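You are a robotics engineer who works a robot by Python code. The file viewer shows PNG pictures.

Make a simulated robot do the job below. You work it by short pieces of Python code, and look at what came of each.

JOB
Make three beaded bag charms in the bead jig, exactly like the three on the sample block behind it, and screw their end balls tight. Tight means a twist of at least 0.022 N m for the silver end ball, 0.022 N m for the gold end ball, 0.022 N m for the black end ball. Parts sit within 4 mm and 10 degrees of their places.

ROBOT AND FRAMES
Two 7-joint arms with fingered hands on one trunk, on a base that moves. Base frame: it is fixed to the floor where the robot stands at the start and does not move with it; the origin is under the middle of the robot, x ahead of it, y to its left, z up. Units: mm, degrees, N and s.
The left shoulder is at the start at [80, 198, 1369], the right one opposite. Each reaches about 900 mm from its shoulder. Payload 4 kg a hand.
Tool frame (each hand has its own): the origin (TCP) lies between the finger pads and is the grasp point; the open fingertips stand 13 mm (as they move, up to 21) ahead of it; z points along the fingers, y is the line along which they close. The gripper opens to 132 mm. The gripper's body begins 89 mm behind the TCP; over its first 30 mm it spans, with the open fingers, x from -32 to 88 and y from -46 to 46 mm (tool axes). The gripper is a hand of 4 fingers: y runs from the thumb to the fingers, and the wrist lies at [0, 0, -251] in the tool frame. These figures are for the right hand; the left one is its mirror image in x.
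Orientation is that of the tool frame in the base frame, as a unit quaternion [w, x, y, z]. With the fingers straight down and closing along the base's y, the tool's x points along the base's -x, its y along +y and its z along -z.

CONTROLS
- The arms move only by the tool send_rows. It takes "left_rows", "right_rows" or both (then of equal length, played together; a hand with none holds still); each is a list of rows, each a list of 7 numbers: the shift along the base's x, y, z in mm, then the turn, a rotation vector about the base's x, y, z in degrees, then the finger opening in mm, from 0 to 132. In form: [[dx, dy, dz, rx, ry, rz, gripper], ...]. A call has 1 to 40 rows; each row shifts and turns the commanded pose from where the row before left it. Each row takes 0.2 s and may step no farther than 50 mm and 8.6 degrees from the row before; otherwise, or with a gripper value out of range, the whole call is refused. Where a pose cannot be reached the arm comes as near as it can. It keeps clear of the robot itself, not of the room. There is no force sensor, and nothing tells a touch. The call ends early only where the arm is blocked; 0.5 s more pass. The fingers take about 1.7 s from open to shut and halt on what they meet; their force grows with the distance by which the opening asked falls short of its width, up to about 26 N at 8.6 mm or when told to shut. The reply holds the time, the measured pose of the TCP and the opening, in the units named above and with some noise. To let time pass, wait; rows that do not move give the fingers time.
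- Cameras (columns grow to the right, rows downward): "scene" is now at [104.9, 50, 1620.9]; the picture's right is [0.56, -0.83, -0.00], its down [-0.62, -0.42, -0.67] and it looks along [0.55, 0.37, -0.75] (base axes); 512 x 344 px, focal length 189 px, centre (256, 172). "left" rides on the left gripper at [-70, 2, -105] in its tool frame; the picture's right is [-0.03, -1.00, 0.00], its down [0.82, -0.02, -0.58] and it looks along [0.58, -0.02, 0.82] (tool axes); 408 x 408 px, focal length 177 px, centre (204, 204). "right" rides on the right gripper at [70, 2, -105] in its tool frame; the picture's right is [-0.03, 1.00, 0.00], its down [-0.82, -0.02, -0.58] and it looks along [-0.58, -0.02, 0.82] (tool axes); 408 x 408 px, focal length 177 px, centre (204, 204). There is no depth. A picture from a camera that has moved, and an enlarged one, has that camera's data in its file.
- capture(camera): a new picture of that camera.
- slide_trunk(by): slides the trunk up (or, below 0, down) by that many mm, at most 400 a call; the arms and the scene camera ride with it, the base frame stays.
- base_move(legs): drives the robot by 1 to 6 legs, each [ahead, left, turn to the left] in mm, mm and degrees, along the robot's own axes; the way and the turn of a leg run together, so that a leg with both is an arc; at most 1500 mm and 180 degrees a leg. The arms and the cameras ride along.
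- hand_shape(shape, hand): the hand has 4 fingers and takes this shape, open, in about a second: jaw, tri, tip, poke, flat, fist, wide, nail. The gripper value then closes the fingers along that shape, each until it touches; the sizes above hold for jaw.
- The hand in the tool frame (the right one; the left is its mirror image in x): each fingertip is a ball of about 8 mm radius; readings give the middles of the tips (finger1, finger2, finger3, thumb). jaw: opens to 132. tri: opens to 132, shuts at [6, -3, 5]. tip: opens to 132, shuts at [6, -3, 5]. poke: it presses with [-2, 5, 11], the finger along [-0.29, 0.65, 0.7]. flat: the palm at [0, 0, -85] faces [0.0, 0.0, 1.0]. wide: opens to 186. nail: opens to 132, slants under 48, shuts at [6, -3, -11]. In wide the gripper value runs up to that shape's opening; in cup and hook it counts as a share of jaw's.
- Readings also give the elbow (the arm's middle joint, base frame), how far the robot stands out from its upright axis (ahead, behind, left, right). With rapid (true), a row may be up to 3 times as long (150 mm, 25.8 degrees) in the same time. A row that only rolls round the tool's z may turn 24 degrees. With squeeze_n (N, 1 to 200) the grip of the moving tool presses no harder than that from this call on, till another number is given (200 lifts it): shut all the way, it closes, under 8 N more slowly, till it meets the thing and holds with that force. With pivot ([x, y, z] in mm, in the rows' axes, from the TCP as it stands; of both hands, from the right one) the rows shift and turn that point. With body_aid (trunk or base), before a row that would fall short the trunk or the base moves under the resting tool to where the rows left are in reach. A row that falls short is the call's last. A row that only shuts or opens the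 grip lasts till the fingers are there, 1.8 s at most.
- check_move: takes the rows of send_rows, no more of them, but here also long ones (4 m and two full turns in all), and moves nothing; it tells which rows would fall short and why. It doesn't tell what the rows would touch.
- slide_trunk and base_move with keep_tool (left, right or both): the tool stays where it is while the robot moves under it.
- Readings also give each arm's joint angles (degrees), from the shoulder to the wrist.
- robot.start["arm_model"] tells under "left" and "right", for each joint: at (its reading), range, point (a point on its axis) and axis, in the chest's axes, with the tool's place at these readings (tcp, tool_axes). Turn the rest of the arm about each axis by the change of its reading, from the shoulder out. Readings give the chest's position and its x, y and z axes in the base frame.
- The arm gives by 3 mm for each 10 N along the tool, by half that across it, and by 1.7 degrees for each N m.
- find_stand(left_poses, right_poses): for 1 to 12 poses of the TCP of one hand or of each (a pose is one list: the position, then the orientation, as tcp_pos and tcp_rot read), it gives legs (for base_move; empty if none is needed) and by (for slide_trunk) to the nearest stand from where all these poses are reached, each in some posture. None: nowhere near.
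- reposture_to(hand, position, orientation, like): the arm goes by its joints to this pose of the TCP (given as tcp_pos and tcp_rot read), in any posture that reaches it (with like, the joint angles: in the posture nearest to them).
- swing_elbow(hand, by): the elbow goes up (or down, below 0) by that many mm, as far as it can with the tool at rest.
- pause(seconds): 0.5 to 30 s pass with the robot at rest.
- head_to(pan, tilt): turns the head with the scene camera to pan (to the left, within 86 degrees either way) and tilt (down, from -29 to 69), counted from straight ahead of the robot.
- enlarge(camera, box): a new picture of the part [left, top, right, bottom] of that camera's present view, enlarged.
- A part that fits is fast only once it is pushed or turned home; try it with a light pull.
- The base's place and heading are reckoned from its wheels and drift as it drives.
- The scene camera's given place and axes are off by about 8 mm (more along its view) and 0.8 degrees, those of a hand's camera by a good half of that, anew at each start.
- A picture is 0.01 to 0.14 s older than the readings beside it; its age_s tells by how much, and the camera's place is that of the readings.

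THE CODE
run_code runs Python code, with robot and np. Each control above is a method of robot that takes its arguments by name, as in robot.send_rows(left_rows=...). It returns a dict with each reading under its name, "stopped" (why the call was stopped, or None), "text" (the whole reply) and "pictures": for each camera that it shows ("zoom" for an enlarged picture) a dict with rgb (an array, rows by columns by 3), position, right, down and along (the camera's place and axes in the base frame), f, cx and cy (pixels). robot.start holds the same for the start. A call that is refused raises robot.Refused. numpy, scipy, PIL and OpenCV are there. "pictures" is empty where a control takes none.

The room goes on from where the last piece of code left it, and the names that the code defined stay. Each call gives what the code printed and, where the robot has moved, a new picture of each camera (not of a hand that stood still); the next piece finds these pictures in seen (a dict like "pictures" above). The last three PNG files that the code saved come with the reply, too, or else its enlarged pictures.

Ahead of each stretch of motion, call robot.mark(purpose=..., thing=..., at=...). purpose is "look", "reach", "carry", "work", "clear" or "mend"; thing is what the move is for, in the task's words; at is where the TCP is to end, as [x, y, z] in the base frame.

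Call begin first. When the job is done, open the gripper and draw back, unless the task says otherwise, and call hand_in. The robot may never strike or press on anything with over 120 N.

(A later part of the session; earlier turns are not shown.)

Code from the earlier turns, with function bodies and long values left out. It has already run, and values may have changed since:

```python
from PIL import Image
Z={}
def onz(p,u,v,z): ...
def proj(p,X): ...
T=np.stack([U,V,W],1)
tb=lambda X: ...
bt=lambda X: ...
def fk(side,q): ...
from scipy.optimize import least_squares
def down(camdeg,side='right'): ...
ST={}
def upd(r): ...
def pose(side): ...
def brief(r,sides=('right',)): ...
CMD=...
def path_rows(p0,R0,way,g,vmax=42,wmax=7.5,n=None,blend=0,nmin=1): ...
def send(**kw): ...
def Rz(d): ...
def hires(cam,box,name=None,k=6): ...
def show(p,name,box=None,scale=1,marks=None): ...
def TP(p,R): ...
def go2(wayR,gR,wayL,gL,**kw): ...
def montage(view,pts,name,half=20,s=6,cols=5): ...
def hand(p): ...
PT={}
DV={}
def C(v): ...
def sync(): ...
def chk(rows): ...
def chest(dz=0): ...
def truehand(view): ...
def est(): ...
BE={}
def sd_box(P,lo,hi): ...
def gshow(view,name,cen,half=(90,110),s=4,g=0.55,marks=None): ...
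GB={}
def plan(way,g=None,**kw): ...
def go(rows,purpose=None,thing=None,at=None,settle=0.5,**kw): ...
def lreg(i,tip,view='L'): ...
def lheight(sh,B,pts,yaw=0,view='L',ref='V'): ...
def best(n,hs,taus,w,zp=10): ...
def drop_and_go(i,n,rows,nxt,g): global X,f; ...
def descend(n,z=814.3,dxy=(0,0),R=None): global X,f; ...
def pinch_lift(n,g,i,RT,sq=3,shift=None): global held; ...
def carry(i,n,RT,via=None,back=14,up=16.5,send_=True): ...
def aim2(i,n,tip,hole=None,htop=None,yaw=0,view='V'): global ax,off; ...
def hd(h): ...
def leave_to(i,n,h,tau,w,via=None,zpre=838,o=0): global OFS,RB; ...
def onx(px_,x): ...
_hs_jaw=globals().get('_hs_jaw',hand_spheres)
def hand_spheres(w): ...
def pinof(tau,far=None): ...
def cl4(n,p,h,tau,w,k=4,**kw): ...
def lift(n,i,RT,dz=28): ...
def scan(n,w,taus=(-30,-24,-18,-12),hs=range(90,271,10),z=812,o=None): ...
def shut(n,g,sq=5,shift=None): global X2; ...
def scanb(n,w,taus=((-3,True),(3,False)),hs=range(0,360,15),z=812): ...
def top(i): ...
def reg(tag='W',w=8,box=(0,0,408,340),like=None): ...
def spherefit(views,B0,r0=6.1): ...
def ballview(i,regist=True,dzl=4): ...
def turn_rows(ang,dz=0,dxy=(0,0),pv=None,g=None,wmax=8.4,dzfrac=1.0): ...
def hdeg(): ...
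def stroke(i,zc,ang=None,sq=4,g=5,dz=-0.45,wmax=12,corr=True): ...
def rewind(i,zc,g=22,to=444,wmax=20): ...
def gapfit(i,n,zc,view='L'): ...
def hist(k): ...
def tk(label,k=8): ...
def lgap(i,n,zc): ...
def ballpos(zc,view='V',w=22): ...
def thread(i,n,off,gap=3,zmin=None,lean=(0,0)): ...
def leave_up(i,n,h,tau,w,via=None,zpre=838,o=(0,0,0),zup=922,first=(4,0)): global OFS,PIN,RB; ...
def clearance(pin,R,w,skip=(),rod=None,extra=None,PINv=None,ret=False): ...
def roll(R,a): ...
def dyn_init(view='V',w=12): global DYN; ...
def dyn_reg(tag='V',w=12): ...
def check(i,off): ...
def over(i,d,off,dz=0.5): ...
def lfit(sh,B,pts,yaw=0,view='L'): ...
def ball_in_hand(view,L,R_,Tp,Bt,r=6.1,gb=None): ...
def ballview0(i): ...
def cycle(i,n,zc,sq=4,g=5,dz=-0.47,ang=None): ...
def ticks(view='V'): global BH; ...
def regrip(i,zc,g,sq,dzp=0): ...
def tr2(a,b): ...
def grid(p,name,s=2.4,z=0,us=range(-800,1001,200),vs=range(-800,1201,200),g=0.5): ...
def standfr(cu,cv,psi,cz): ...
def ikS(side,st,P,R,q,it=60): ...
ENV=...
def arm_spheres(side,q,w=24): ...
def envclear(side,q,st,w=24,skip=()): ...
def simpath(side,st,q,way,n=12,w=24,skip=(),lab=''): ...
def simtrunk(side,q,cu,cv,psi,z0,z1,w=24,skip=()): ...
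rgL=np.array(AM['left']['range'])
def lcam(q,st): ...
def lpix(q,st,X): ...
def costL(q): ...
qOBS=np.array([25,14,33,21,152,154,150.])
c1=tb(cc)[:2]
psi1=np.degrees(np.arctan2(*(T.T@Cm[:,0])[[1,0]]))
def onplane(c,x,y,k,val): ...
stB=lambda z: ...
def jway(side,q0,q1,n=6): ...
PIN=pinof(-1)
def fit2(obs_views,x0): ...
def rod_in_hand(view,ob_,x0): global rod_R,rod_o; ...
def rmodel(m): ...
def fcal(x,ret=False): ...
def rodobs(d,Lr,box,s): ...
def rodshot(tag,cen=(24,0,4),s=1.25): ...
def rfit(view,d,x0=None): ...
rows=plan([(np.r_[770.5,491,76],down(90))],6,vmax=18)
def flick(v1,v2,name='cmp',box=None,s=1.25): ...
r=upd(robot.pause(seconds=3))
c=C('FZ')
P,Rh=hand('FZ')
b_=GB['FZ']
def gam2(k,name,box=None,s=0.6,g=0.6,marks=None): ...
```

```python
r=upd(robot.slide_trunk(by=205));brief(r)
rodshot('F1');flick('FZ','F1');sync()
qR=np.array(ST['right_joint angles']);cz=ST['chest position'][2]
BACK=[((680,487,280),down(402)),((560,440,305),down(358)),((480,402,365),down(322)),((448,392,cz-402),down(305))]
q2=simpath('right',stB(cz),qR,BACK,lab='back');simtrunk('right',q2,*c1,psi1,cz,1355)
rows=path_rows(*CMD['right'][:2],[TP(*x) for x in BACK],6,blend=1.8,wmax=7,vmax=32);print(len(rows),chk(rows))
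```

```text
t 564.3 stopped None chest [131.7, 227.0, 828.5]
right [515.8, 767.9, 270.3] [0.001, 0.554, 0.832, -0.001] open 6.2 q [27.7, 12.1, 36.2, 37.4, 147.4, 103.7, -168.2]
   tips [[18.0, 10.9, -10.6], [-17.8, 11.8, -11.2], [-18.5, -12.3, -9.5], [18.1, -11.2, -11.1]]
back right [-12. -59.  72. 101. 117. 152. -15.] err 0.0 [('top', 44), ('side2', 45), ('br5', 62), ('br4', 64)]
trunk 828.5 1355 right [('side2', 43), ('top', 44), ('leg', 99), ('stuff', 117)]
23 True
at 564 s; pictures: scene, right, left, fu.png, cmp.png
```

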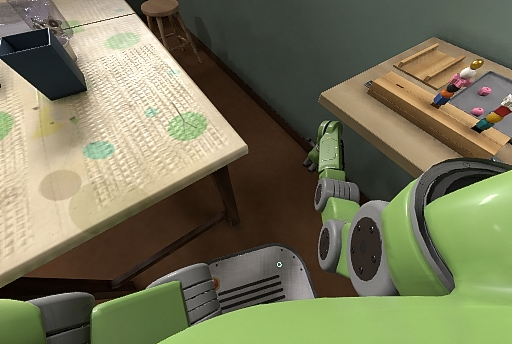

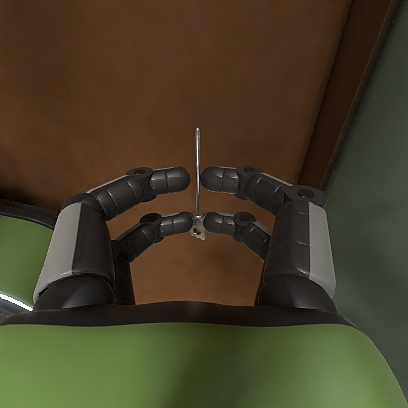

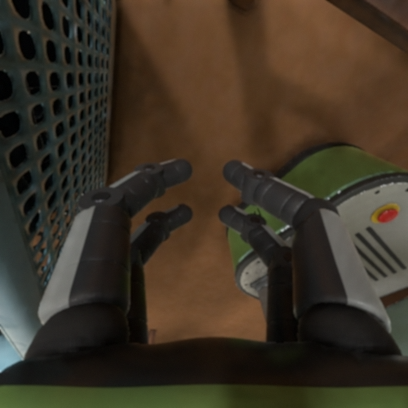

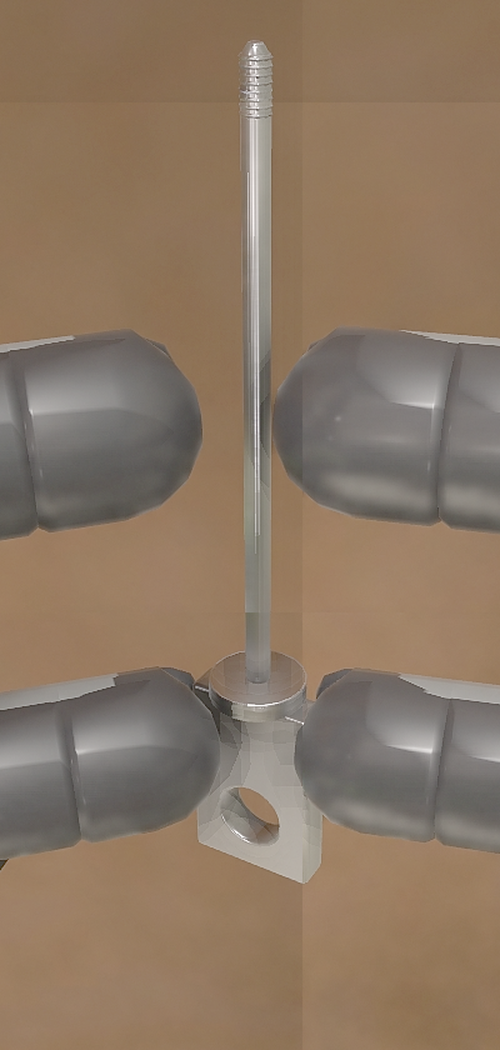

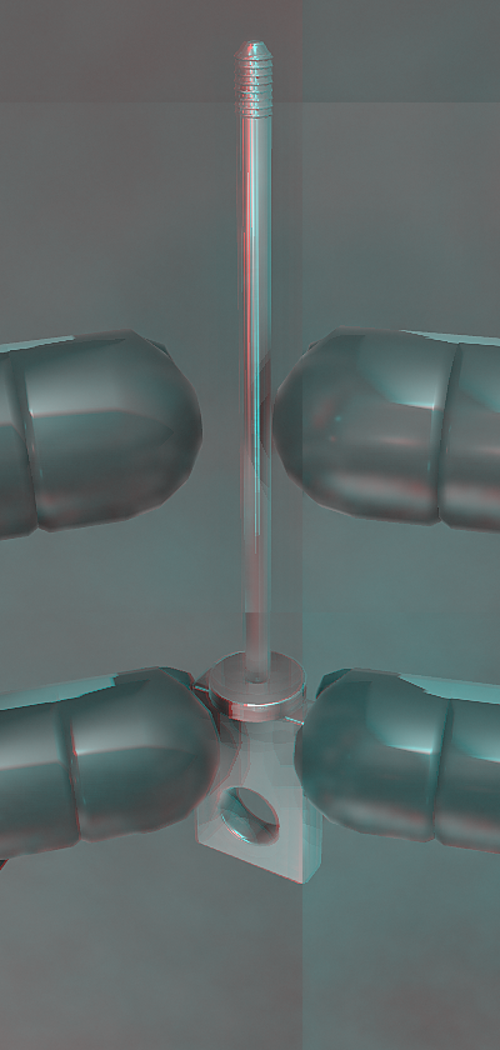

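```python
r=go(rows);print(r['chest position'],r['stands out'],tb(r['right_elbow']),r['right_fingertips'])
rodshot('F2');flick('F1','F2')
qR=np.array(ST['right_joint angles']);qL=np.array(ST['left_joint angles']);cz=ST['chest position'][2]
simtrunk('right',qR,*c1,psi1,cz,1355);simtrunk('left',qL,*c1,psi1,cz,1355);print(tb(pose('right')[0]),tb(pose('left')[0]))
```

```text
STOPPED stopped in row 18 (right hand): the arm was blocked; the commanded pose is now the measured one
clock: 568.6
left_tcp_pos: [-356.5, 219.1, 405.2]
left_tcp_rot: [-0.007, 0.916, -0.402, 0.008]
left_opening: 19.1
left_shape: jaw
left_fingertips: [[-18.6, 18.2, 5.3], [17.7, 17.8, 5.4], [17.7, -18.1, 5.6], [-17.5, -18.5, 5.0]]
left_joint angles: [99.9, -39.5, 68.0, 85.0, 115.8, 153.1, 143.9]
left_elbow: [-75.4, 288.8, 567.9]
right_tcp_pos: [326.5, 602.0, 328.8]
right_tcp_rot: [-0.005, 0.998, 0.06, 0.005]
right_opening: 6.3
right_shape: nail
right_fingertips: [[18.0, 10.9, -10.6], [-17.8, 11.8, -11.2], [-18.1, -12.1, -11.0], [18.1, -11.2, -11.1]]
right_joint angles: [5.0, -36.9, 50.3, 91.0, 132.1, 130.4, -54.9]
right_elbow: [319.4, 294.4, 540.0]
right joints allow a turn about the tool's z of: [240.0, 0.0]
trunk travel left (down, up): [-238.0, 602.0]
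robot x, y, heading: [129.7, 226.6, 94.4]
stands out: [426.0, 275.0, 558.0, 318.0]
chest position: [130.6, 228.3, 829.2]
chest axes: [[-0.0788, 0.9969, -0.0028], [-0.9969, -0.0788, -0.0009], [-0.0012, 0.0027, 1.0]]
head pan, tilt: [-15.0, 59.9]
stopped in row 18 (right hand): the arm was blocked; the commanded pose is now the measured one
t 569.2 rows 23 read [515.31 435.1  339.51] est [437.68 406.74 437.5 ] open 6.3 q [5.1, -36.9, 50.3, 90.9, 132.1, 130.4, -54.9]
[130.7, 228.2, 829.3] [426.0, 275.0, 558.0, 318.0] [408.01 149.05 540.  ] [[18.0, 10.9, -10.6], [-17.8, 11.8, -11.2], [-18.1, -12.1, -11.0], [18.1, -11.2, -11.1]]
trunk 829.3 1355 right [('top', -33), ('stuff', 13), ('br0', 33), ('br1', 63)]
trunk 829.3 1355 left [('side', 46), ('basket', 49), ('side2', 140), ('stretch', 202)]
[532.77 430.3  328.7 ] [-244.87  339.15  405.1 ]
at 569 s; pictures: scene, right, fu.png, cmp.png
```

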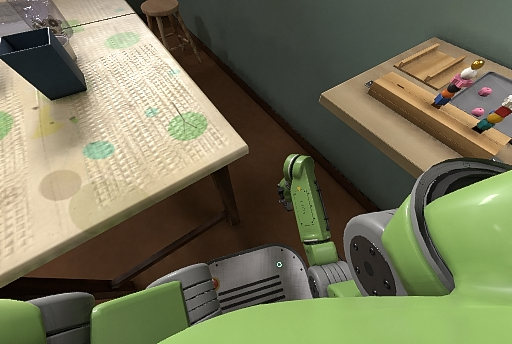

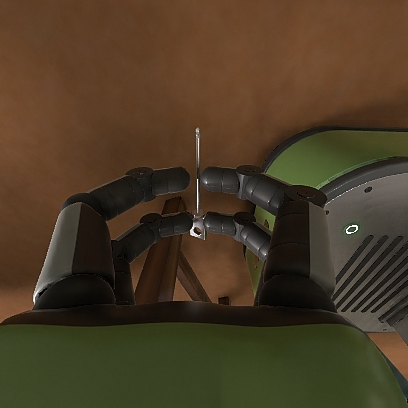

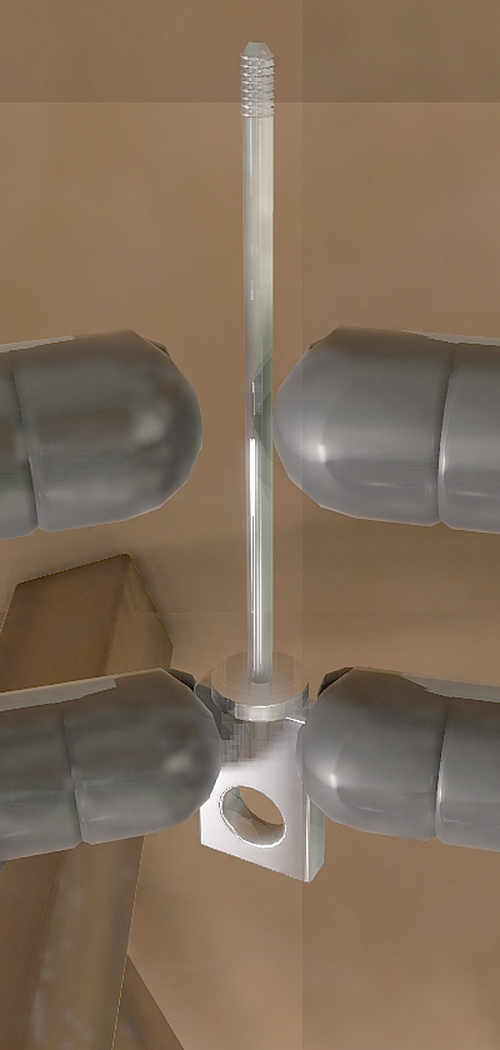

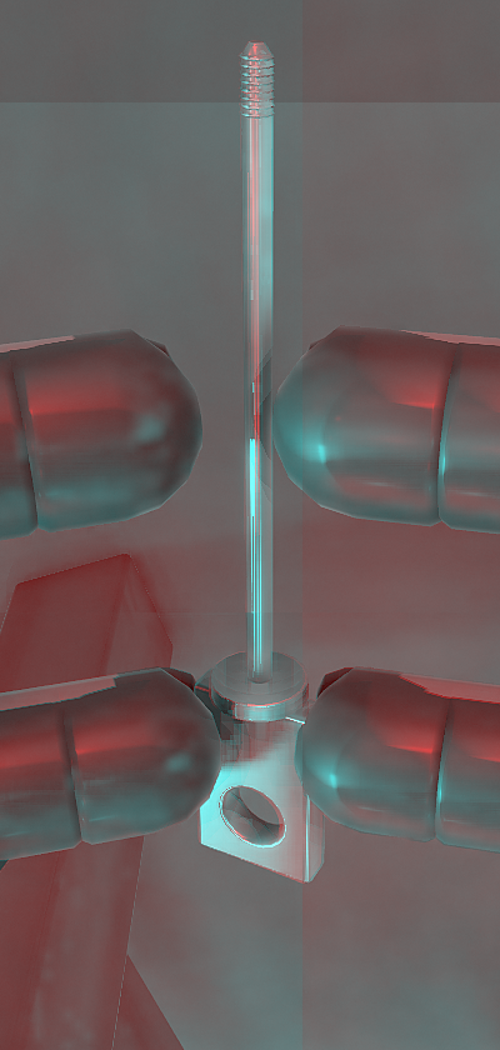

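```python
P0_,R0_=TP(np.array([770.5,509,270.]),down(90));p=P0_.copy()
for j,w_ in enumerate(rows):
    p=p+w_[:3]
    if 13<=j+1<=19: print(j+1,np.round(tb(p)),end='; ')
sync();print(est())
for q in(qR,):
    P,R,pts,_=fk('right',q);print(np.round(pts))
q_=qR
for pp,h_ in(((505,415,345),333),((485,404,365),324)):
    q_,e=ikS('right',stB(829),pp,down(h_),q_);print(np.round(q_),np.round(fk('right',q_)[2][2:4]),sorted([(round(v),k) for k,v in envclear('right',q_,stB(829)).items()])[:4])
rowsA=path_rows(*CMD['right'][:2],[TP(*BACK[2]),TP(*BACK[3])],6,blend=1,wmax=7,vmax=32);print(robot.check_move(right_rows=rowsA)['text'])
FOLD2=(np.array([452,392,315.]),down(300))
q2=simpath('right',stB(829),qR,[FOLD2],lab='fold');simtrunk('right',q2,*c1,psi1,829,1355)
rowsB=path_rows(*CMD['right'][:2],[TP(*FOLD2)],6,wmax=6,vmax=20);print(len(rowsB),robot.check_move(right_rows=rowsB)['text'])
hires('left',[204,68,408,408],'FL3',k=2);gam2('FL3','k1',s=1.2,g=0.5)
```

```text
13 [586. 448. 300.]; 14 [569. 441. 306.]; 15 [552. 434. 314.]; 16 [536. 426. 324.]; 17 [521. 419. 335.]; 18 [506. 412. 347.]; 19 [492. 406. 361.]; (array([516.4 , 434.45, 339.14]), array([[ 0.96, -0.27,  0.01],
       [-0.27, -0.96,  0.  ],
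       [ 0.01, -0.01, -1.  ]]))
[[  77. -200.  100.]
 [  77. -199.    0.]
 [ -23. -190. -134.]
 [  51. -197. -289.]
 [ 154. -206. -300.]
 [ 354. -224. -248.]
 [ 355. -224. -318.]]
[  1. -41.  51.  96. 129. 136. -42.] [[ -34. -198. -126.]
 [  31. -199. -285.]] [(44, 'top'), (70, 'side2'), (117, 'leg'), (117, 'stuff')]
[ -3. -46.  55. 100. 126. 140. -33.] [[ -44. -206. -117.]
 [  17. -202. -277.]] [(44, 'top'), (57, 'side2'), (111, 'leg'), (117, 'stuff')]
every row is in reach
right fingertips at the last pose, as now bent (base frame): [[272.0, 514.0, 437.0], [241.0, 533.0, 437.0], [254.0, 553.0, 437.0], [284.0, 533.0, 437.0]]
fold right [-11. -39.  34. 108. 132. 131.   5.] err 0.0 [('top', 44), ('side2', 64), ('base', 96), ('leg', 100)]
trunk 829 1355 right [('top', 44), ('side2', 45), ('base', 96), ('leg', 100)]
9 every row is in reach
right fingertips at the last pose, as now bent (base frame): [[274.0, 515.0, 326.0], [245.0, 536.0, 326.0], [259.0, 555.0, 326.0], [287.0, 532.0, 326.0]]
at 569 s; pictures: scene, k1.png
```

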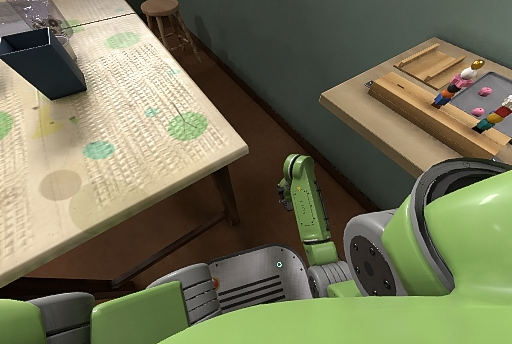

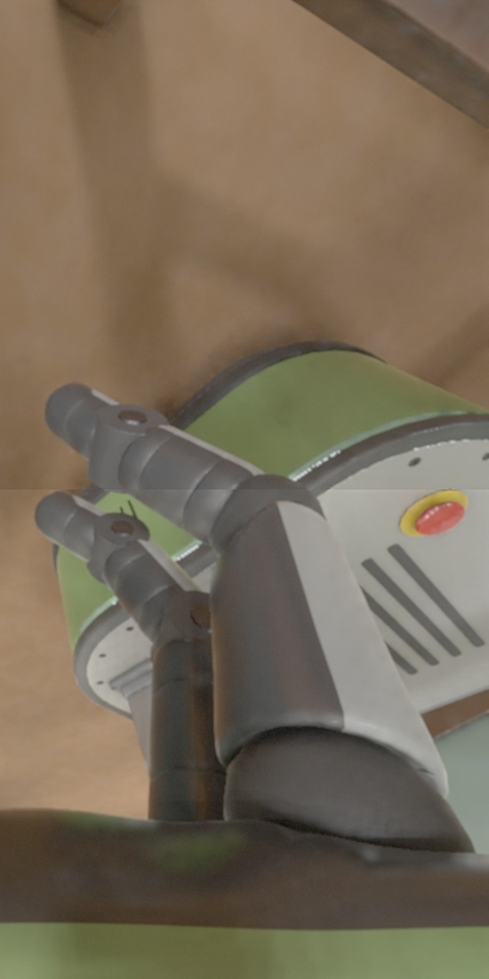

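```python
W2=[((492,428,312),down(322)),((456,402,303),down(298))]
q2=simpath('right',stB(829),qR,W2,lab='fold');simtrunk('right',q2,*c1,psi1,829,1355);print(np.round(fk('right',q2)[2][2:4]))
rows=path_rows(*CMD['right'][:2],[TP(*x) for x in W2],6,wmax=6,vmax=18,blend=1)
r=go(rows);print(r['chest position'],r['stands out'],tb(r['right_elbow']),r['right_fingertips'])
rodshot('F3');flick('F2','F3')
qR=np.array(ST['right_joint angles']);cz=ST['chest position'][2]
simtrunk('right',qR,*c1,psi1,cz,1355);print(tb(pose('right')[0]),np.round(fk('right',qR)[2][2:4]))
```

```text
fold right [-10. -35.  31. 107. 134. 129.   8.] err 0.0 [('top', 44), ('side2', 64), ('base', 92), ('leg', 93)]
trunk 829 1355 right [('side2', 38), ('top', 41), ('base', 92), ('leg', 94)]
[[ -19. -216. -137.]
 [   6. -212. -307.]]
STOPPED stopped in row 4 (right hand): the arm was blocked; the commanded pose is now the measured one
clock: 570.2
left_tcp_pos: [-356.2, 218.4, 405.4]
left_tcp_rot: [-0.008, 0.916, -0.402, 0.007]
left_opening: 19.1
left_shape: jaw
left_fingertips: [[-18.6, 18.2, 5.3], [17.7, 17.8, 5.4], [17.7, -18.1, 5.6], [-17.5, -18.5, 5.0]]
left_joint angles: [99.9, -39.5, 67.9, 85.1, 115.9, 153.1, 143.9]
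left_elbow: [-75.4, 288.8, 567.9]
right_tcp_pos: [320.6, 598.7, 325.0]
right_tcp_rot: [-0.004, 1.0, 0.012, 0.005]
right_opening: 6.2
right_shape: nail
right_fingertips: [[18.0, 10.9, -10.6], [-17.8, 11.8, -11.2], [-18.1, -12.1, -11.0], [18.1, -11.2, -11.1]]
right_joint angles: [3.4, -36.5, 48.5, 92.0, 132.4, 130.2, -47.6]
right_elbow: [324.5, 289.2, 538.8]
right joints allow a turn about the tool's z of: [230.0, -60.0]
trunk travel left (down, up): [-238.0, 602.0]
robot x, y, heading: [129.7, 226.6, 94.4]
stands out: [422.0, 275.0, 558.0, 310.0]
chest position: [130.8, 225.6, 828.4]
chest axes: [[-0.0788, 0.9969, -0.0005], [-0.9969, -0.0788, -0.0005], [-0.0005, 0.0005, 1.0]]
head pan, tilt: [-15.0, 59.9]
stopped in row 4 (right hand): the arm was blocked; the commanded pose is now the measured one
t 570.7 rows 10 read [509.02 435.94 335.92] est [447.55 417.89 314.  ] open 6.3 q [3.4, -36.5, 48.5, 92.0, 132.4, 130.2, -47.5]
[130.9, 225.5, 828.4] [422.0, 275.0, 558.0, 310.0] [410.72 142.29 538.8 ] [[18.0, 10.9, -10.6], [-17.5, 10.9, -11.6], [-18.1, -12.1, -11.0], [18.1, -11.2, -11.1]]
trunk 828.4 1355 right [('top', -32), ('stuff', 24), ('br0', 44), ('side2', 74)]
[525.93 429.47 325.1 ] [[ -23. -193. -135.]
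 [  48. -197. -292.]]
at 571 s; pictures: scene, right, fu.png, cmp.png
```

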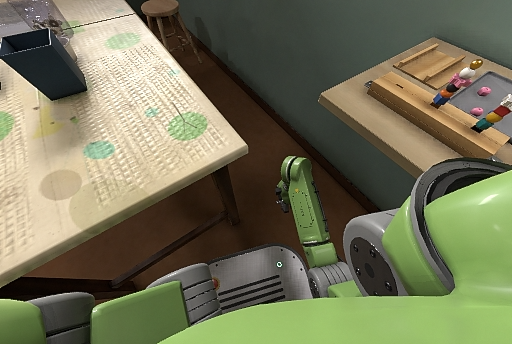

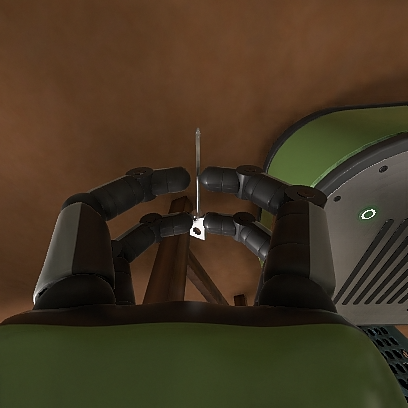

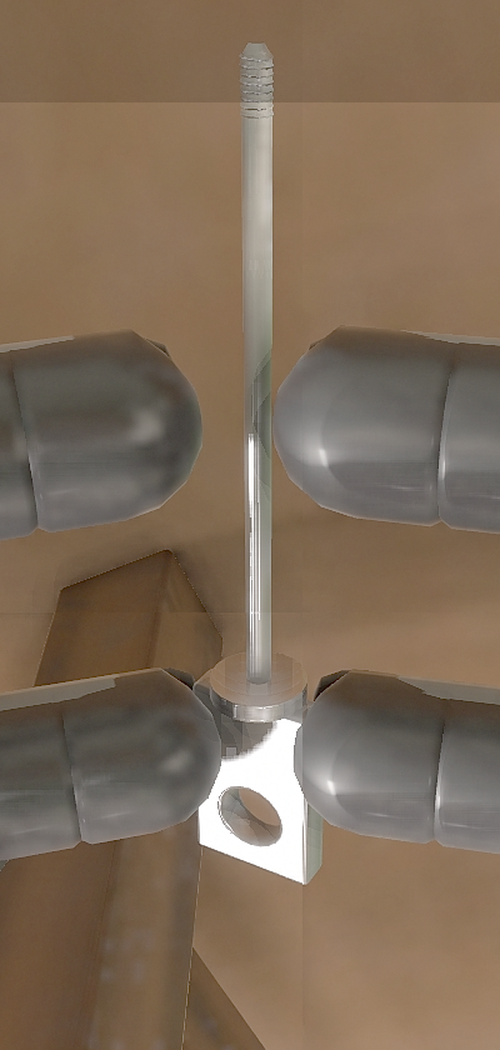

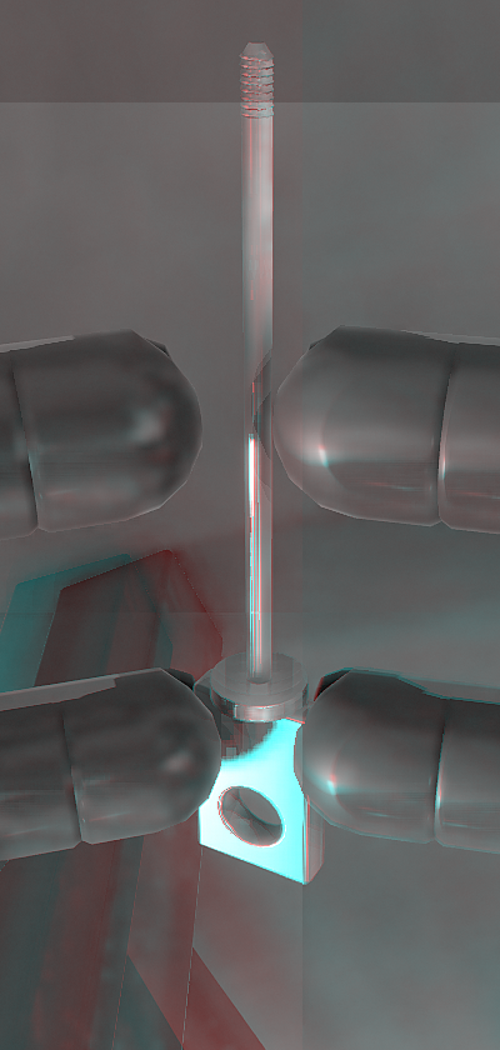

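```python
sync()
W3=[((497,455,285),down(325)),((452,455,268),down(308)),((450,410,290),down(298))]
q_=qR
for w_ in W3:
    q_=simpath('right',stB(829),q_,[w_],lab='');print('   J3',np.round(fk('right',q_)[2][2]))
simtrunk('right',q_,*c1,psi1,829,1355)
W3[-1]=((453,400,295),down(298))
rows=path_rows(*CMD['right'][:2],[TP(*x) for x in W3],6,wmax=5,vmax=16,blend=0.7);print(len(rows))
r=go(rows);print(r['chest position'],r['stands out'],tb(r['right_elbow']),r['right_fingertips'])
rodshot('F4');flick('F3','F4')
qR=np.array(ST['right_joint angles']);cz=ST['chest position'][2]
simtrunk('right',qR,*c1,psi1,cz,1355);print(tb(pose('right')[0]),np.round(fk('right',qR)[2][2:4]))
```

```text
right [ -3. -27.  36.  91. 137. 124. -23.] err 0.0 [('top', 44), ('side2', 77), ('leg', 84), ('stuff', 117)]
   J3 [   1. -204. -150.]
 right [-12. -24.  27.  95. 138. 122.   4.] err 0.0 [('top', 44), ('leg', 49), ('side2', 65), ('base', 99)]
   J3 [  11. -214. -154.]
 right [-12. -31.  26. 107. 135. 127.  10.] err 0.0 [('top', 44), ('leg', 52), ('side2', 63), ('base', 85)]
   J3 [  -7. -217. -144.]
trunk 829 1355 right [('side2', 28), ('top', 44), ('leg', 84), ('base', 85)]
13
t 574.2 rows 13 read [446.36 413.85 305.47] est [444.55 415.89 306.  ] open 6.3 q [-9.9, -39.0, 36.2, 102.7, 136.5, 124.2, 10.3]
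[130.8, 225.3, 828.4] [372.0, 275.0, 558.0, 277.0] [408.59  94.76 531.5 ] [[18.0, 10.9, -10.6], [-17.5, 10.9, -11.6], [-18.1, -12.1, -11.0], [18.1, -11.2, -11.1]]
trunk 828.4 1355 right [('side2', 41), ('top', 41), ('base', 83), ('leg', 97)]
[454.86 397.96 294.5 ] [[ -27. -217. -131.]
 [   1. -212. -300.]]
at 574 s; pictures: scene, right, fu.png, cmp.png
```

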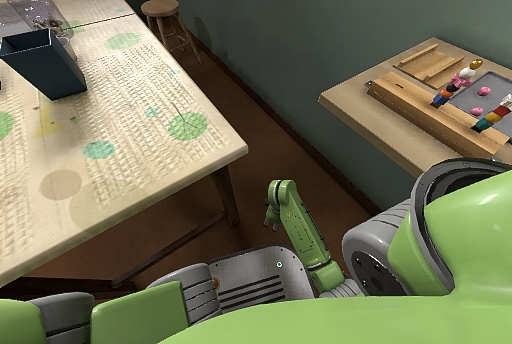

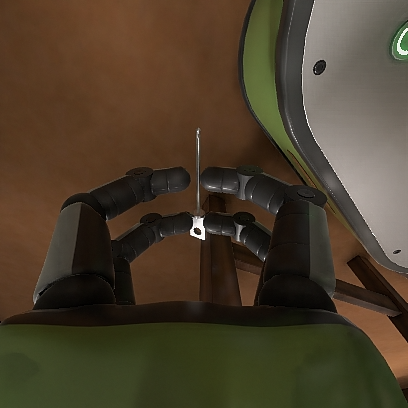

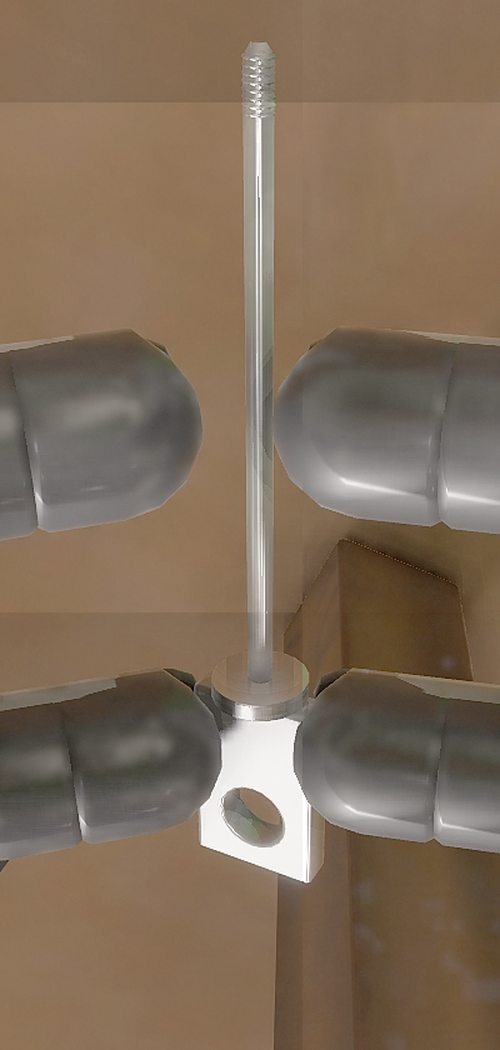

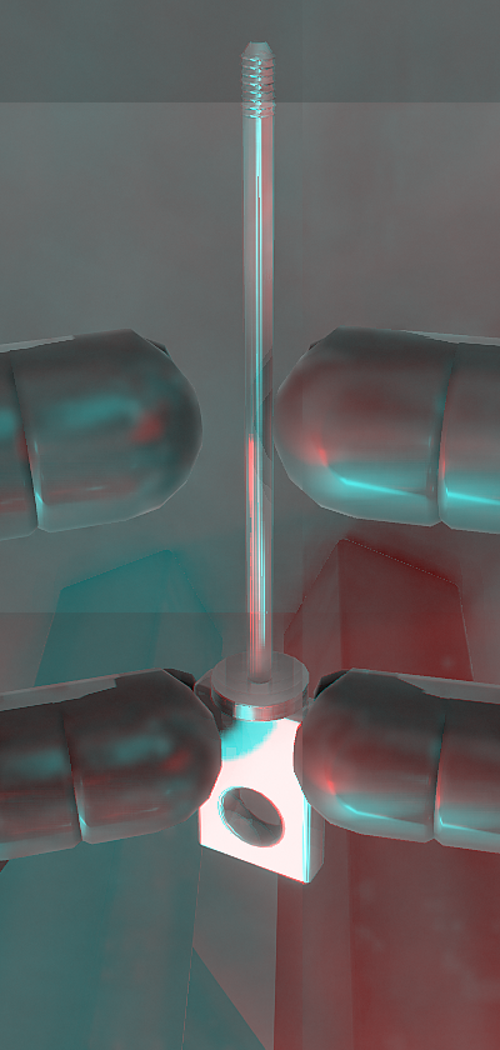

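```python
r=upd(robot.slide_trunk(by=265));brief(r)
if not r['stopped']:
    r=upd(robot.slide_trunk(by=262));brief(r,('right','left'))
rodshot('F5');flick('F4','F5')
```

```text
t 577.7 stopped None chest [131.6, 226.3, 1091.7]
right [266.1, 543.3, 559.5] [0.0, 0.942, -0.336, 0.001] open 6.3 q [-10.0, -40.0, 37.8, 101.9, 136.6, 124.1, 10.5]
   tips [[18.0, 10.9, -10.6], [-17.8, 12.4, -11.2], [-17.5, -11.1, -11.6], [18.1, -11.2, -11.1]]
t 581.6 stopped None chest [131.7, 226.1, 1352.2]
right [267.1, 543.0, 820.2] [0.0, 0.942, -0.336, 0.001] open 6.2 q [-9.8, -40.4, 38.4, 101.7, 136.6, 123.9, 10.4]
   tips [[18.0, 10.9, -10.6], [-18.2, 11.3, -11.7], [-17.5, -11.1, -11.6], [18.1, -11.2, -11.1]]
left [-356.0, 217.8, 932.6] [-0.008, 0.916, -0.402, 0.007] open 19.1 q [99.8, -40.4, 69.4, 84.3, 116.2, 152.7, 144.3]
   tips [[-18.6, 18.2, 5.3], [17.7, 17.8, 5.4], [17.7, -18.1, 5.6], [-17.5, -18.5, 5.0]]
at 582 s; pictures: scene, right, left, fu.png, cmp.png
```

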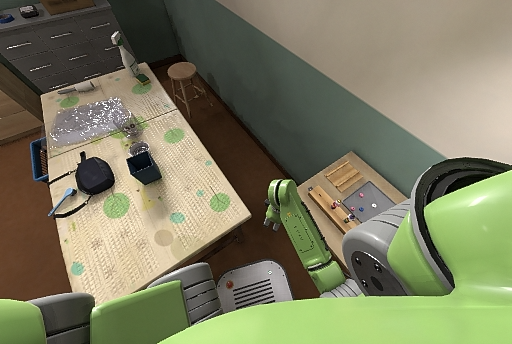

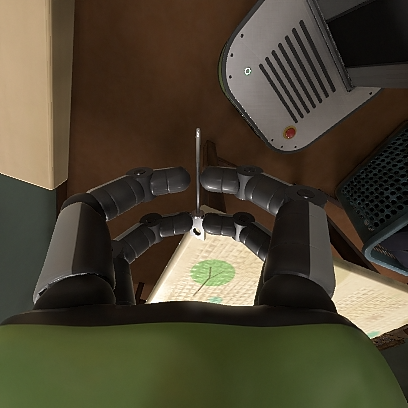

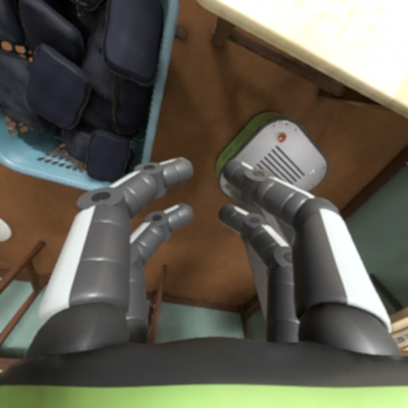

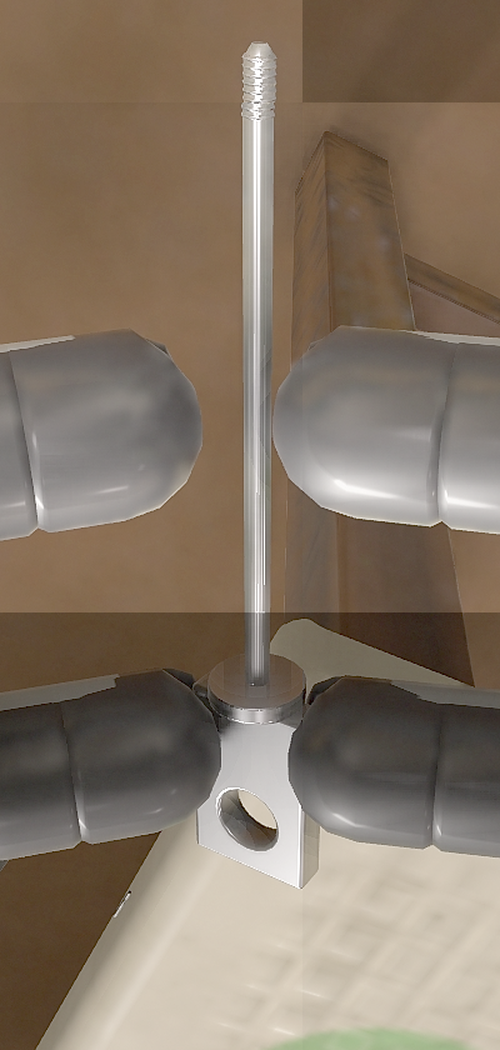

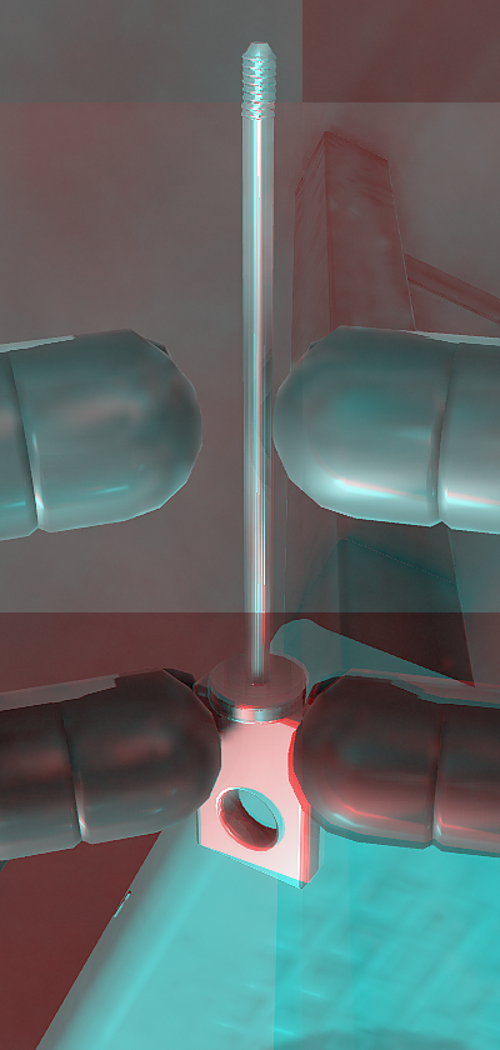

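```python
p=seen['scene'];p['cam']='scene';c=C(p)
print('bin',[np.round(tb(onz(c,x,y,z))) for x,y,z in((160,180,700),(140,186,700),(152,165,830),(131,172,830))],'purse',np.round(tb(onz(c,105,190,720))))
ENV['bin']=([60,770,700],[260,1000,860])
cc,Cm=chest();c1=tb(cc)[:2];psi1=np.degrees(np.arctan2(*(T.T@Cm[:,0])[[1,0]]));cz=cc[2];print(c1,psi1,cz)
cW=np.array([335,174.]);psiW=25.5;stW=standfr(*cW,psiW,cz)
th=np.radians(psiW-psi1);V=np.array([[np.sin(th),-(1-np.cos(th))],[1-np.cos(th),np.sin(th)]])/th
leg=np.linalg.solve(V,(Rz(-psi1)@np.r_[cW-c1,0])[:2]);print(leg,np.degrees(th))
CAM=np.array([672,603,892.])
def costL(q):
    P,R,t,Rc=lcam(q,stW);res=list((t-CAM)/[8,8,4])
    for X,dz in(([679,369,828],0),([679,369,910],0),([679,369,836],77),([679,369,925],77)):
        u,v=lpix(q,stW,np.array(X)-[0,0,dz]);res+=[max(0,v-135)/3,max(0,30-v)/3,max(0,abs(u-204)-150)/3]
    res+=list(np.maximum(0,np.abs(q-rgL.mean(1))-(rgL[:,1]-rgL[:,0])/2+14)/2)
    H=_hs_jaw(19)*[-1,1,1,1];W=P+H[:,:3]@R.T
    res+=[max(0,35-(sd_box(W,*ENV['top'])-H[:,3]).min())/3,max(0,490-(W[:,1]-H[:,3]).min())/3]
    return np.r_[res,(q-qOBS)/100]
s=least_squares(costL,qOBS);qO=s.x;P,R,t,Rc=lcam(qO,stW);print(np.round(qO),'TCP',np.round(P),'cam',np.round(t),[np.round(lpix(qO,stW,X)) for X in([679,369,828],[679,369,910],[679,369,836-77],[679,369,925-77])])
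qR=np.array(ST['right_joint angles']);qL=np.array(ST['left_joint angles'])
Rr=down(270);Pr=np.array([815,412,885])-Rr@PIN
toB=lambda P,R:(np.r_[c1,cz]+Rz(psi1-psiW)@(P-stW[0]),Rz(psi1-psiW)@R)
PrB,RrB=toB(Pr,Rr);wr=[((445,440,862),down(302)),(PrB,RrB)]
qR2=simpath('right',stB(cz),qR,wr,lab='deploy');print(PrB)
print('left path',min(min((v,k) for k,v in envclear('left',qL+(qO-qL)*s,stB(cz)).items()) for s in np.linspace(0,1,15)))
for s in np.linspace(0,1.08,8):
    a=th*s+1e-9;Vs=np.array([[np.sin(a),-(1-np.cos(a))],[1-np.cos(a),np.sin(a)]])/a;c_=c1+(Rz(psi1)@np.r_[Vs@leg*s,0])[:2];stt=standfr(*c_,psi1+np.degrees(a),cz)
    print(np.round(c_),np.round(stt[0]+stt[1]@fk('right',qR2)[0]),[(k,round(v)) for k,v in sorted(envclear('left',qO,stt).items(),key=lambda x:x[1])[:2]],[(k,round(v)) for k,v in sorted(envclear('right',qR2,stt,skip=('stuff',)).items(),key=lambda x:x[1])[:2]])
```

```text
bin [array([ 85., 916., 700.]), array([-14., 938., 700.]), array([105., 917., 830.]), array([ 11., 932., 830.])] purse [-162.  996.  720.]
[208.48 158.13] 71.91954990001467 1352.2
[ 98.08 -86.95] -46.41954990001467
[ 25.  16.  33.  15. 153. 153. 140.] TCP [608. 519. 828.] cam [676. 606. 893.] [array([255.,  59.]), array([355.,  30.]), array([199.,  75.]), array([275.,  53.])]
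deploy right [-23.  11.  38.  51. 136. 125.   4.] err 0.0 [('top', 71), ('side2', 108), ('stuff', 118), ('bin', 142)]
[380.01 657.5  874.  ]
left path (np.float64(27.850669798673493), 'side')
[208. 158.] [380. 658. 874.] [('side', 35), ('bin', 39)] [('side2', 122), ('bin', 142)]
[227. 167.] [459. 641. 874.] [('bin', 16), ('side', 35)] [('side2', 125), ('leg', 190)]
[246. 174.] [535. 615. 874.] [('bin', 9), ('side2', 35)] [('top', 148), ('side2', 158)]
[265. 178.] [608. 580. 874.] [('bin', 21), ('side2', 35)] [('top', 117), ('samp', 179)]
[285. 180.] [675. 536. 874.] [('side2', 40), ('bin', 84)] [('top', 90), ('br0', 141)]
[306. 180.] [737. 484. 874.] [('side2', 93), ('top', 103)] [('top', 76), ('br2', 113)]
[326. 176.] [791. 425. 874.] [('top', 65), ('stuff', 92)] [('top', 76), ('samp', 93)]
[345. 171.] [838. 359. 874.] [('top', 29), ('stuff', 38)] [('top', 76), ('samp', 77)]
at 582 s; pictures: none, as the robot has not moved
```

```python
ENV['bin']=([-30,880,700],[140,1050,850])
sync();CMD['left']=[*pose('left'),19]
wl=jway('left',qL,qO,n=7);print([np.round(tb(p)) for p,_ in wl])
a,b=go2([TP(*x) for x in wr],6,wl,19,blend=0.9,vmax=42);print(len(a));t=robot.check_move(right_rows=a,left_rows=b)['text'];print(t)
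if 'every row is in reach' in t:
    r=send(right_rows=a,left_rows=b);brief(r,('right','left'));rodshot('F6');flick('F5','F6')
```

```text
[array([-228.,  411.,  892.]), array([-192.,  478.,  859.]), array([-140.,  533.,  835.]), array([-75., 574., 820.]), array([ -3., 598., 814.]), array([ 72., 604., 817.]), array([147., 594., 828.])]
15
every row is in reach
left fingertips at the last pose, as now bent (base frame): [[-87.0, 626.0, 816.0], [-103.0, 595.0, 808.0], [-91.0, 581.0, 839.0], [-75.0, 612.0, 846.0]]
right fingertips at the last pose, as now bent (base frame): [[110.0, 736.0, 885.0], [76.0, 749.0, 886.0], [84.0, 771.0, 885.0], [118.0, 757.0, 885.0]]
t 586.0 stopped None chest [130.0, 229.4, 1357.7]
right [95.6, 752.5, 872.4] [0.0, 0.983, -0.184, 0.0] open 6.0 q [-23.1, 11.8, 32.9, 57.1, 135.0, 126.9, 3.8]
   tips [[18.0, 10.9, -10.6], [-18.2, 11.3, -11.7], [-17.5, -11.1, -11.6], [18.1, -11.2, -11.1]]
left [-92.3, 605.5, 829.5] [0.339, -0.39, 0.765, -0.385] open 19.1 q [25.3, 15.3, 27.2, 26.2, 144.8, 163.1, 133.1]
   tips [[-18.6, 18.2, 5.3], [17.7, 17.8, 5.4], [17.7, -18.1, 5.6], [-17.5, -18.5, 5.0]]
at 586 s; pictures: scene, right, left, fu.png, cmp.png
```

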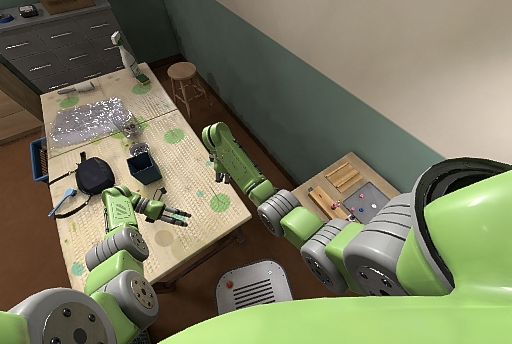

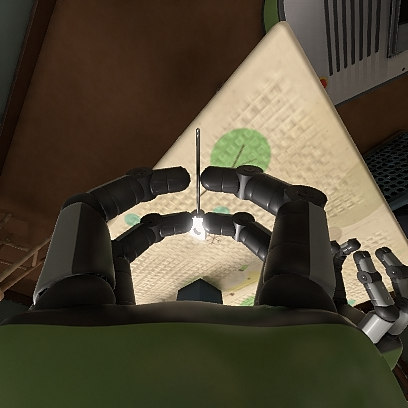

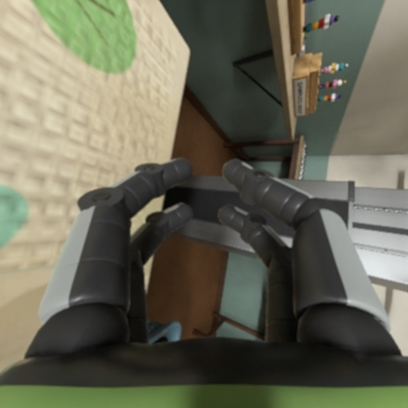

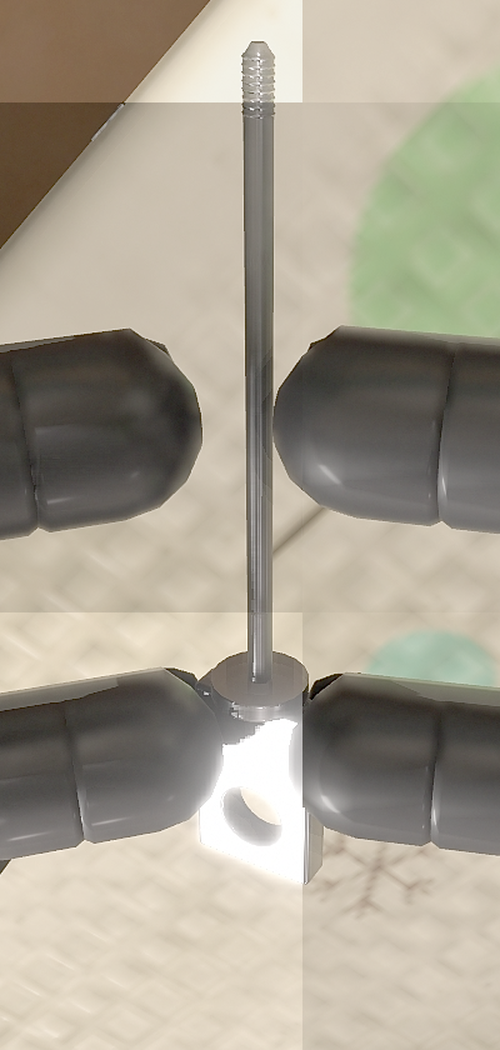

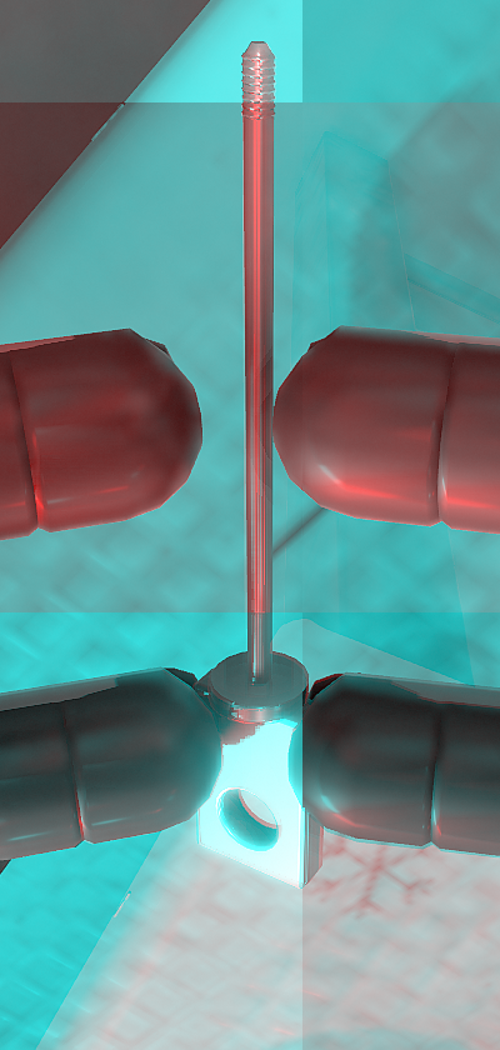

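```python
r=upd(robot.base_move(legs=[[float(leg[0]),float(leg[1]),float(np.degrees(th)+0.8)]]));brief(r,('right','left'))
cc,Cm=chest();c2_=tb(cc)[:2];psi2=np.degrees(np.arctan2(*(T.T@Cm[:,0])[[1,0]]));print(c2_,psi2,r['robot x, y, heading'])
print(sync())
hires('right',[0,0,408,272],'RG');DV['RG']=np.zeros(6);c=C('RG')
mk={k:proj(c,PT[k]) for k in('tr_fa','tr_fb','tr_na','tr_nb','hr_a','hr_b','jig_fl','jig_nl','jig_fr','s1_fl','s1_nr')};mk.update({n:proj(c,bt(b['p'])) for n,b in BE.items() if b['on']})
gam2('RG','k1',s=0.6,marks=mk)
```

```text
t 593.8 stopped None chest [243.7, 291.3, 1355.8]
right [600.7, 674.5, 871.8] [0.0, 0.83, -0.558, 0.0] open 6.0 q [-23.1, 11.8, 32.9, 57.1, 134.9, 126.9, 3.8]
   tips [[18.0, 10.9, -10.6], [-18.9, 12.5, -11.4], [-17.5, -11.1, -11.6], [18.1, -11.2, -11.1]]
left [363.7, 712.2, 829.1] [0.157, -0.054, 0.856, -0.489] open 19.1 q [25.3, 15.7, 26.7, 26.2, 145.0, 163.0, 133.2]
   tips [[-18.6, 18.2, 5.3], [17.7, 17.8, 5.4], [17.7, -18.1, 5.6], [-17.5, -18.5, 5.0]]
[336.93 175.28] 25.18451019024497 [239.9, 285.5, 47.9]
(array([813.51, 409.84, 884.64]), array([[-0.01, -1.  ,  0.  ],
       [-1.  ,  0.01,  0.  ],
       [-0.  , -0.  , -1.  ]]))
at 594 s; pictures: scene, right, left, k1.png
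```

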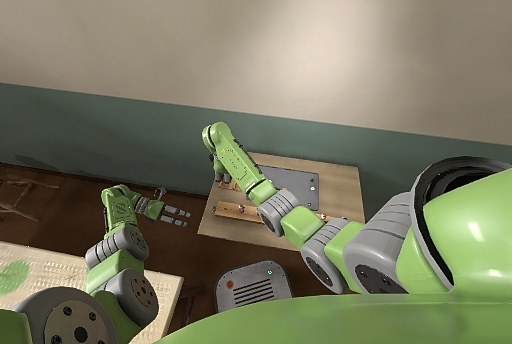

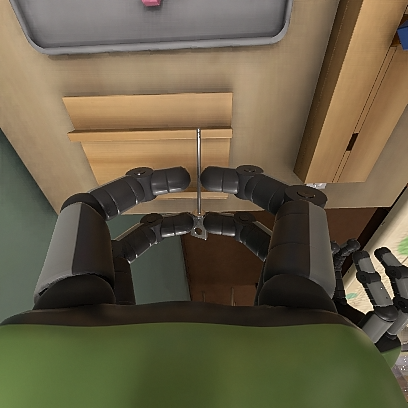

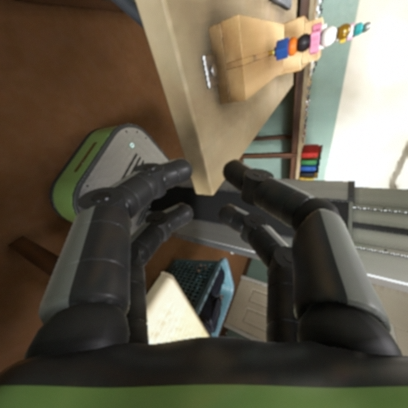

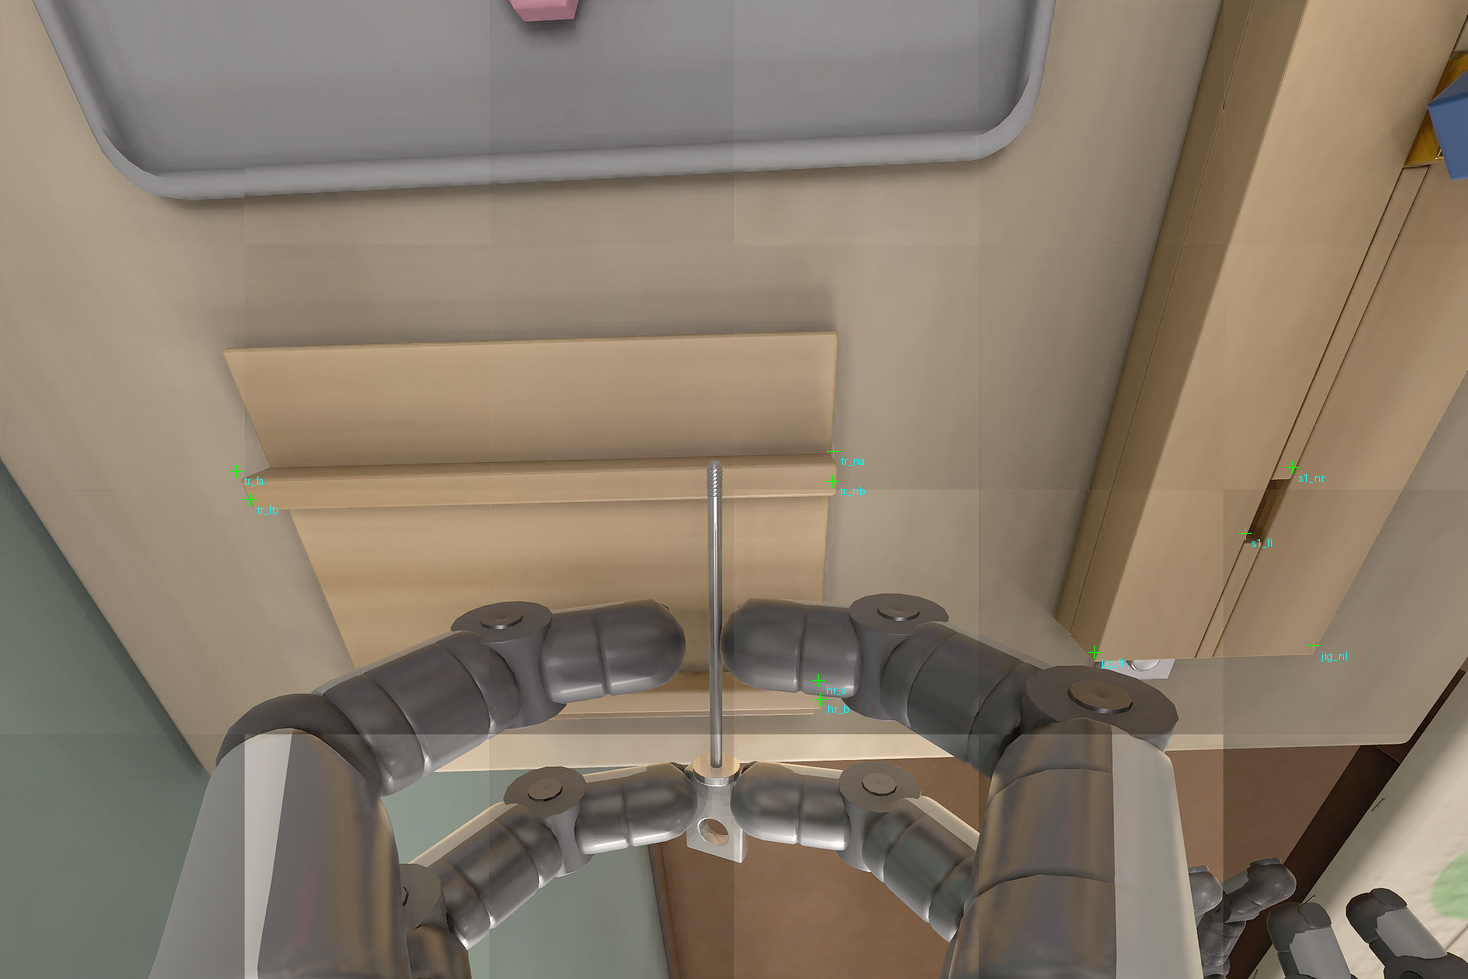

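```python
o0={k:(x/0.6,y/0.6) for k,(x,y) in dict(tr_fa=(241,481),tr_fb=(256,509),tr_na=(836,463),tr_nb=(835,492),jig_fl=(1094,662),jig_nl=(1314,653),s1_fl=(1246,543),s1_nl=(1263,542),s1_fr=(1271,479),s1_nr=(1291,478)).items()}
Z['RGg']=dict(Z['RG'],rgb=(255*(Z['RG']['rgb']/255.)**0.6).astype(np.uint8))
montage('RGg',o0,'mont',half=20,s=6,cols=5)
```

```text
at 594 s; pictures: mont.png
```

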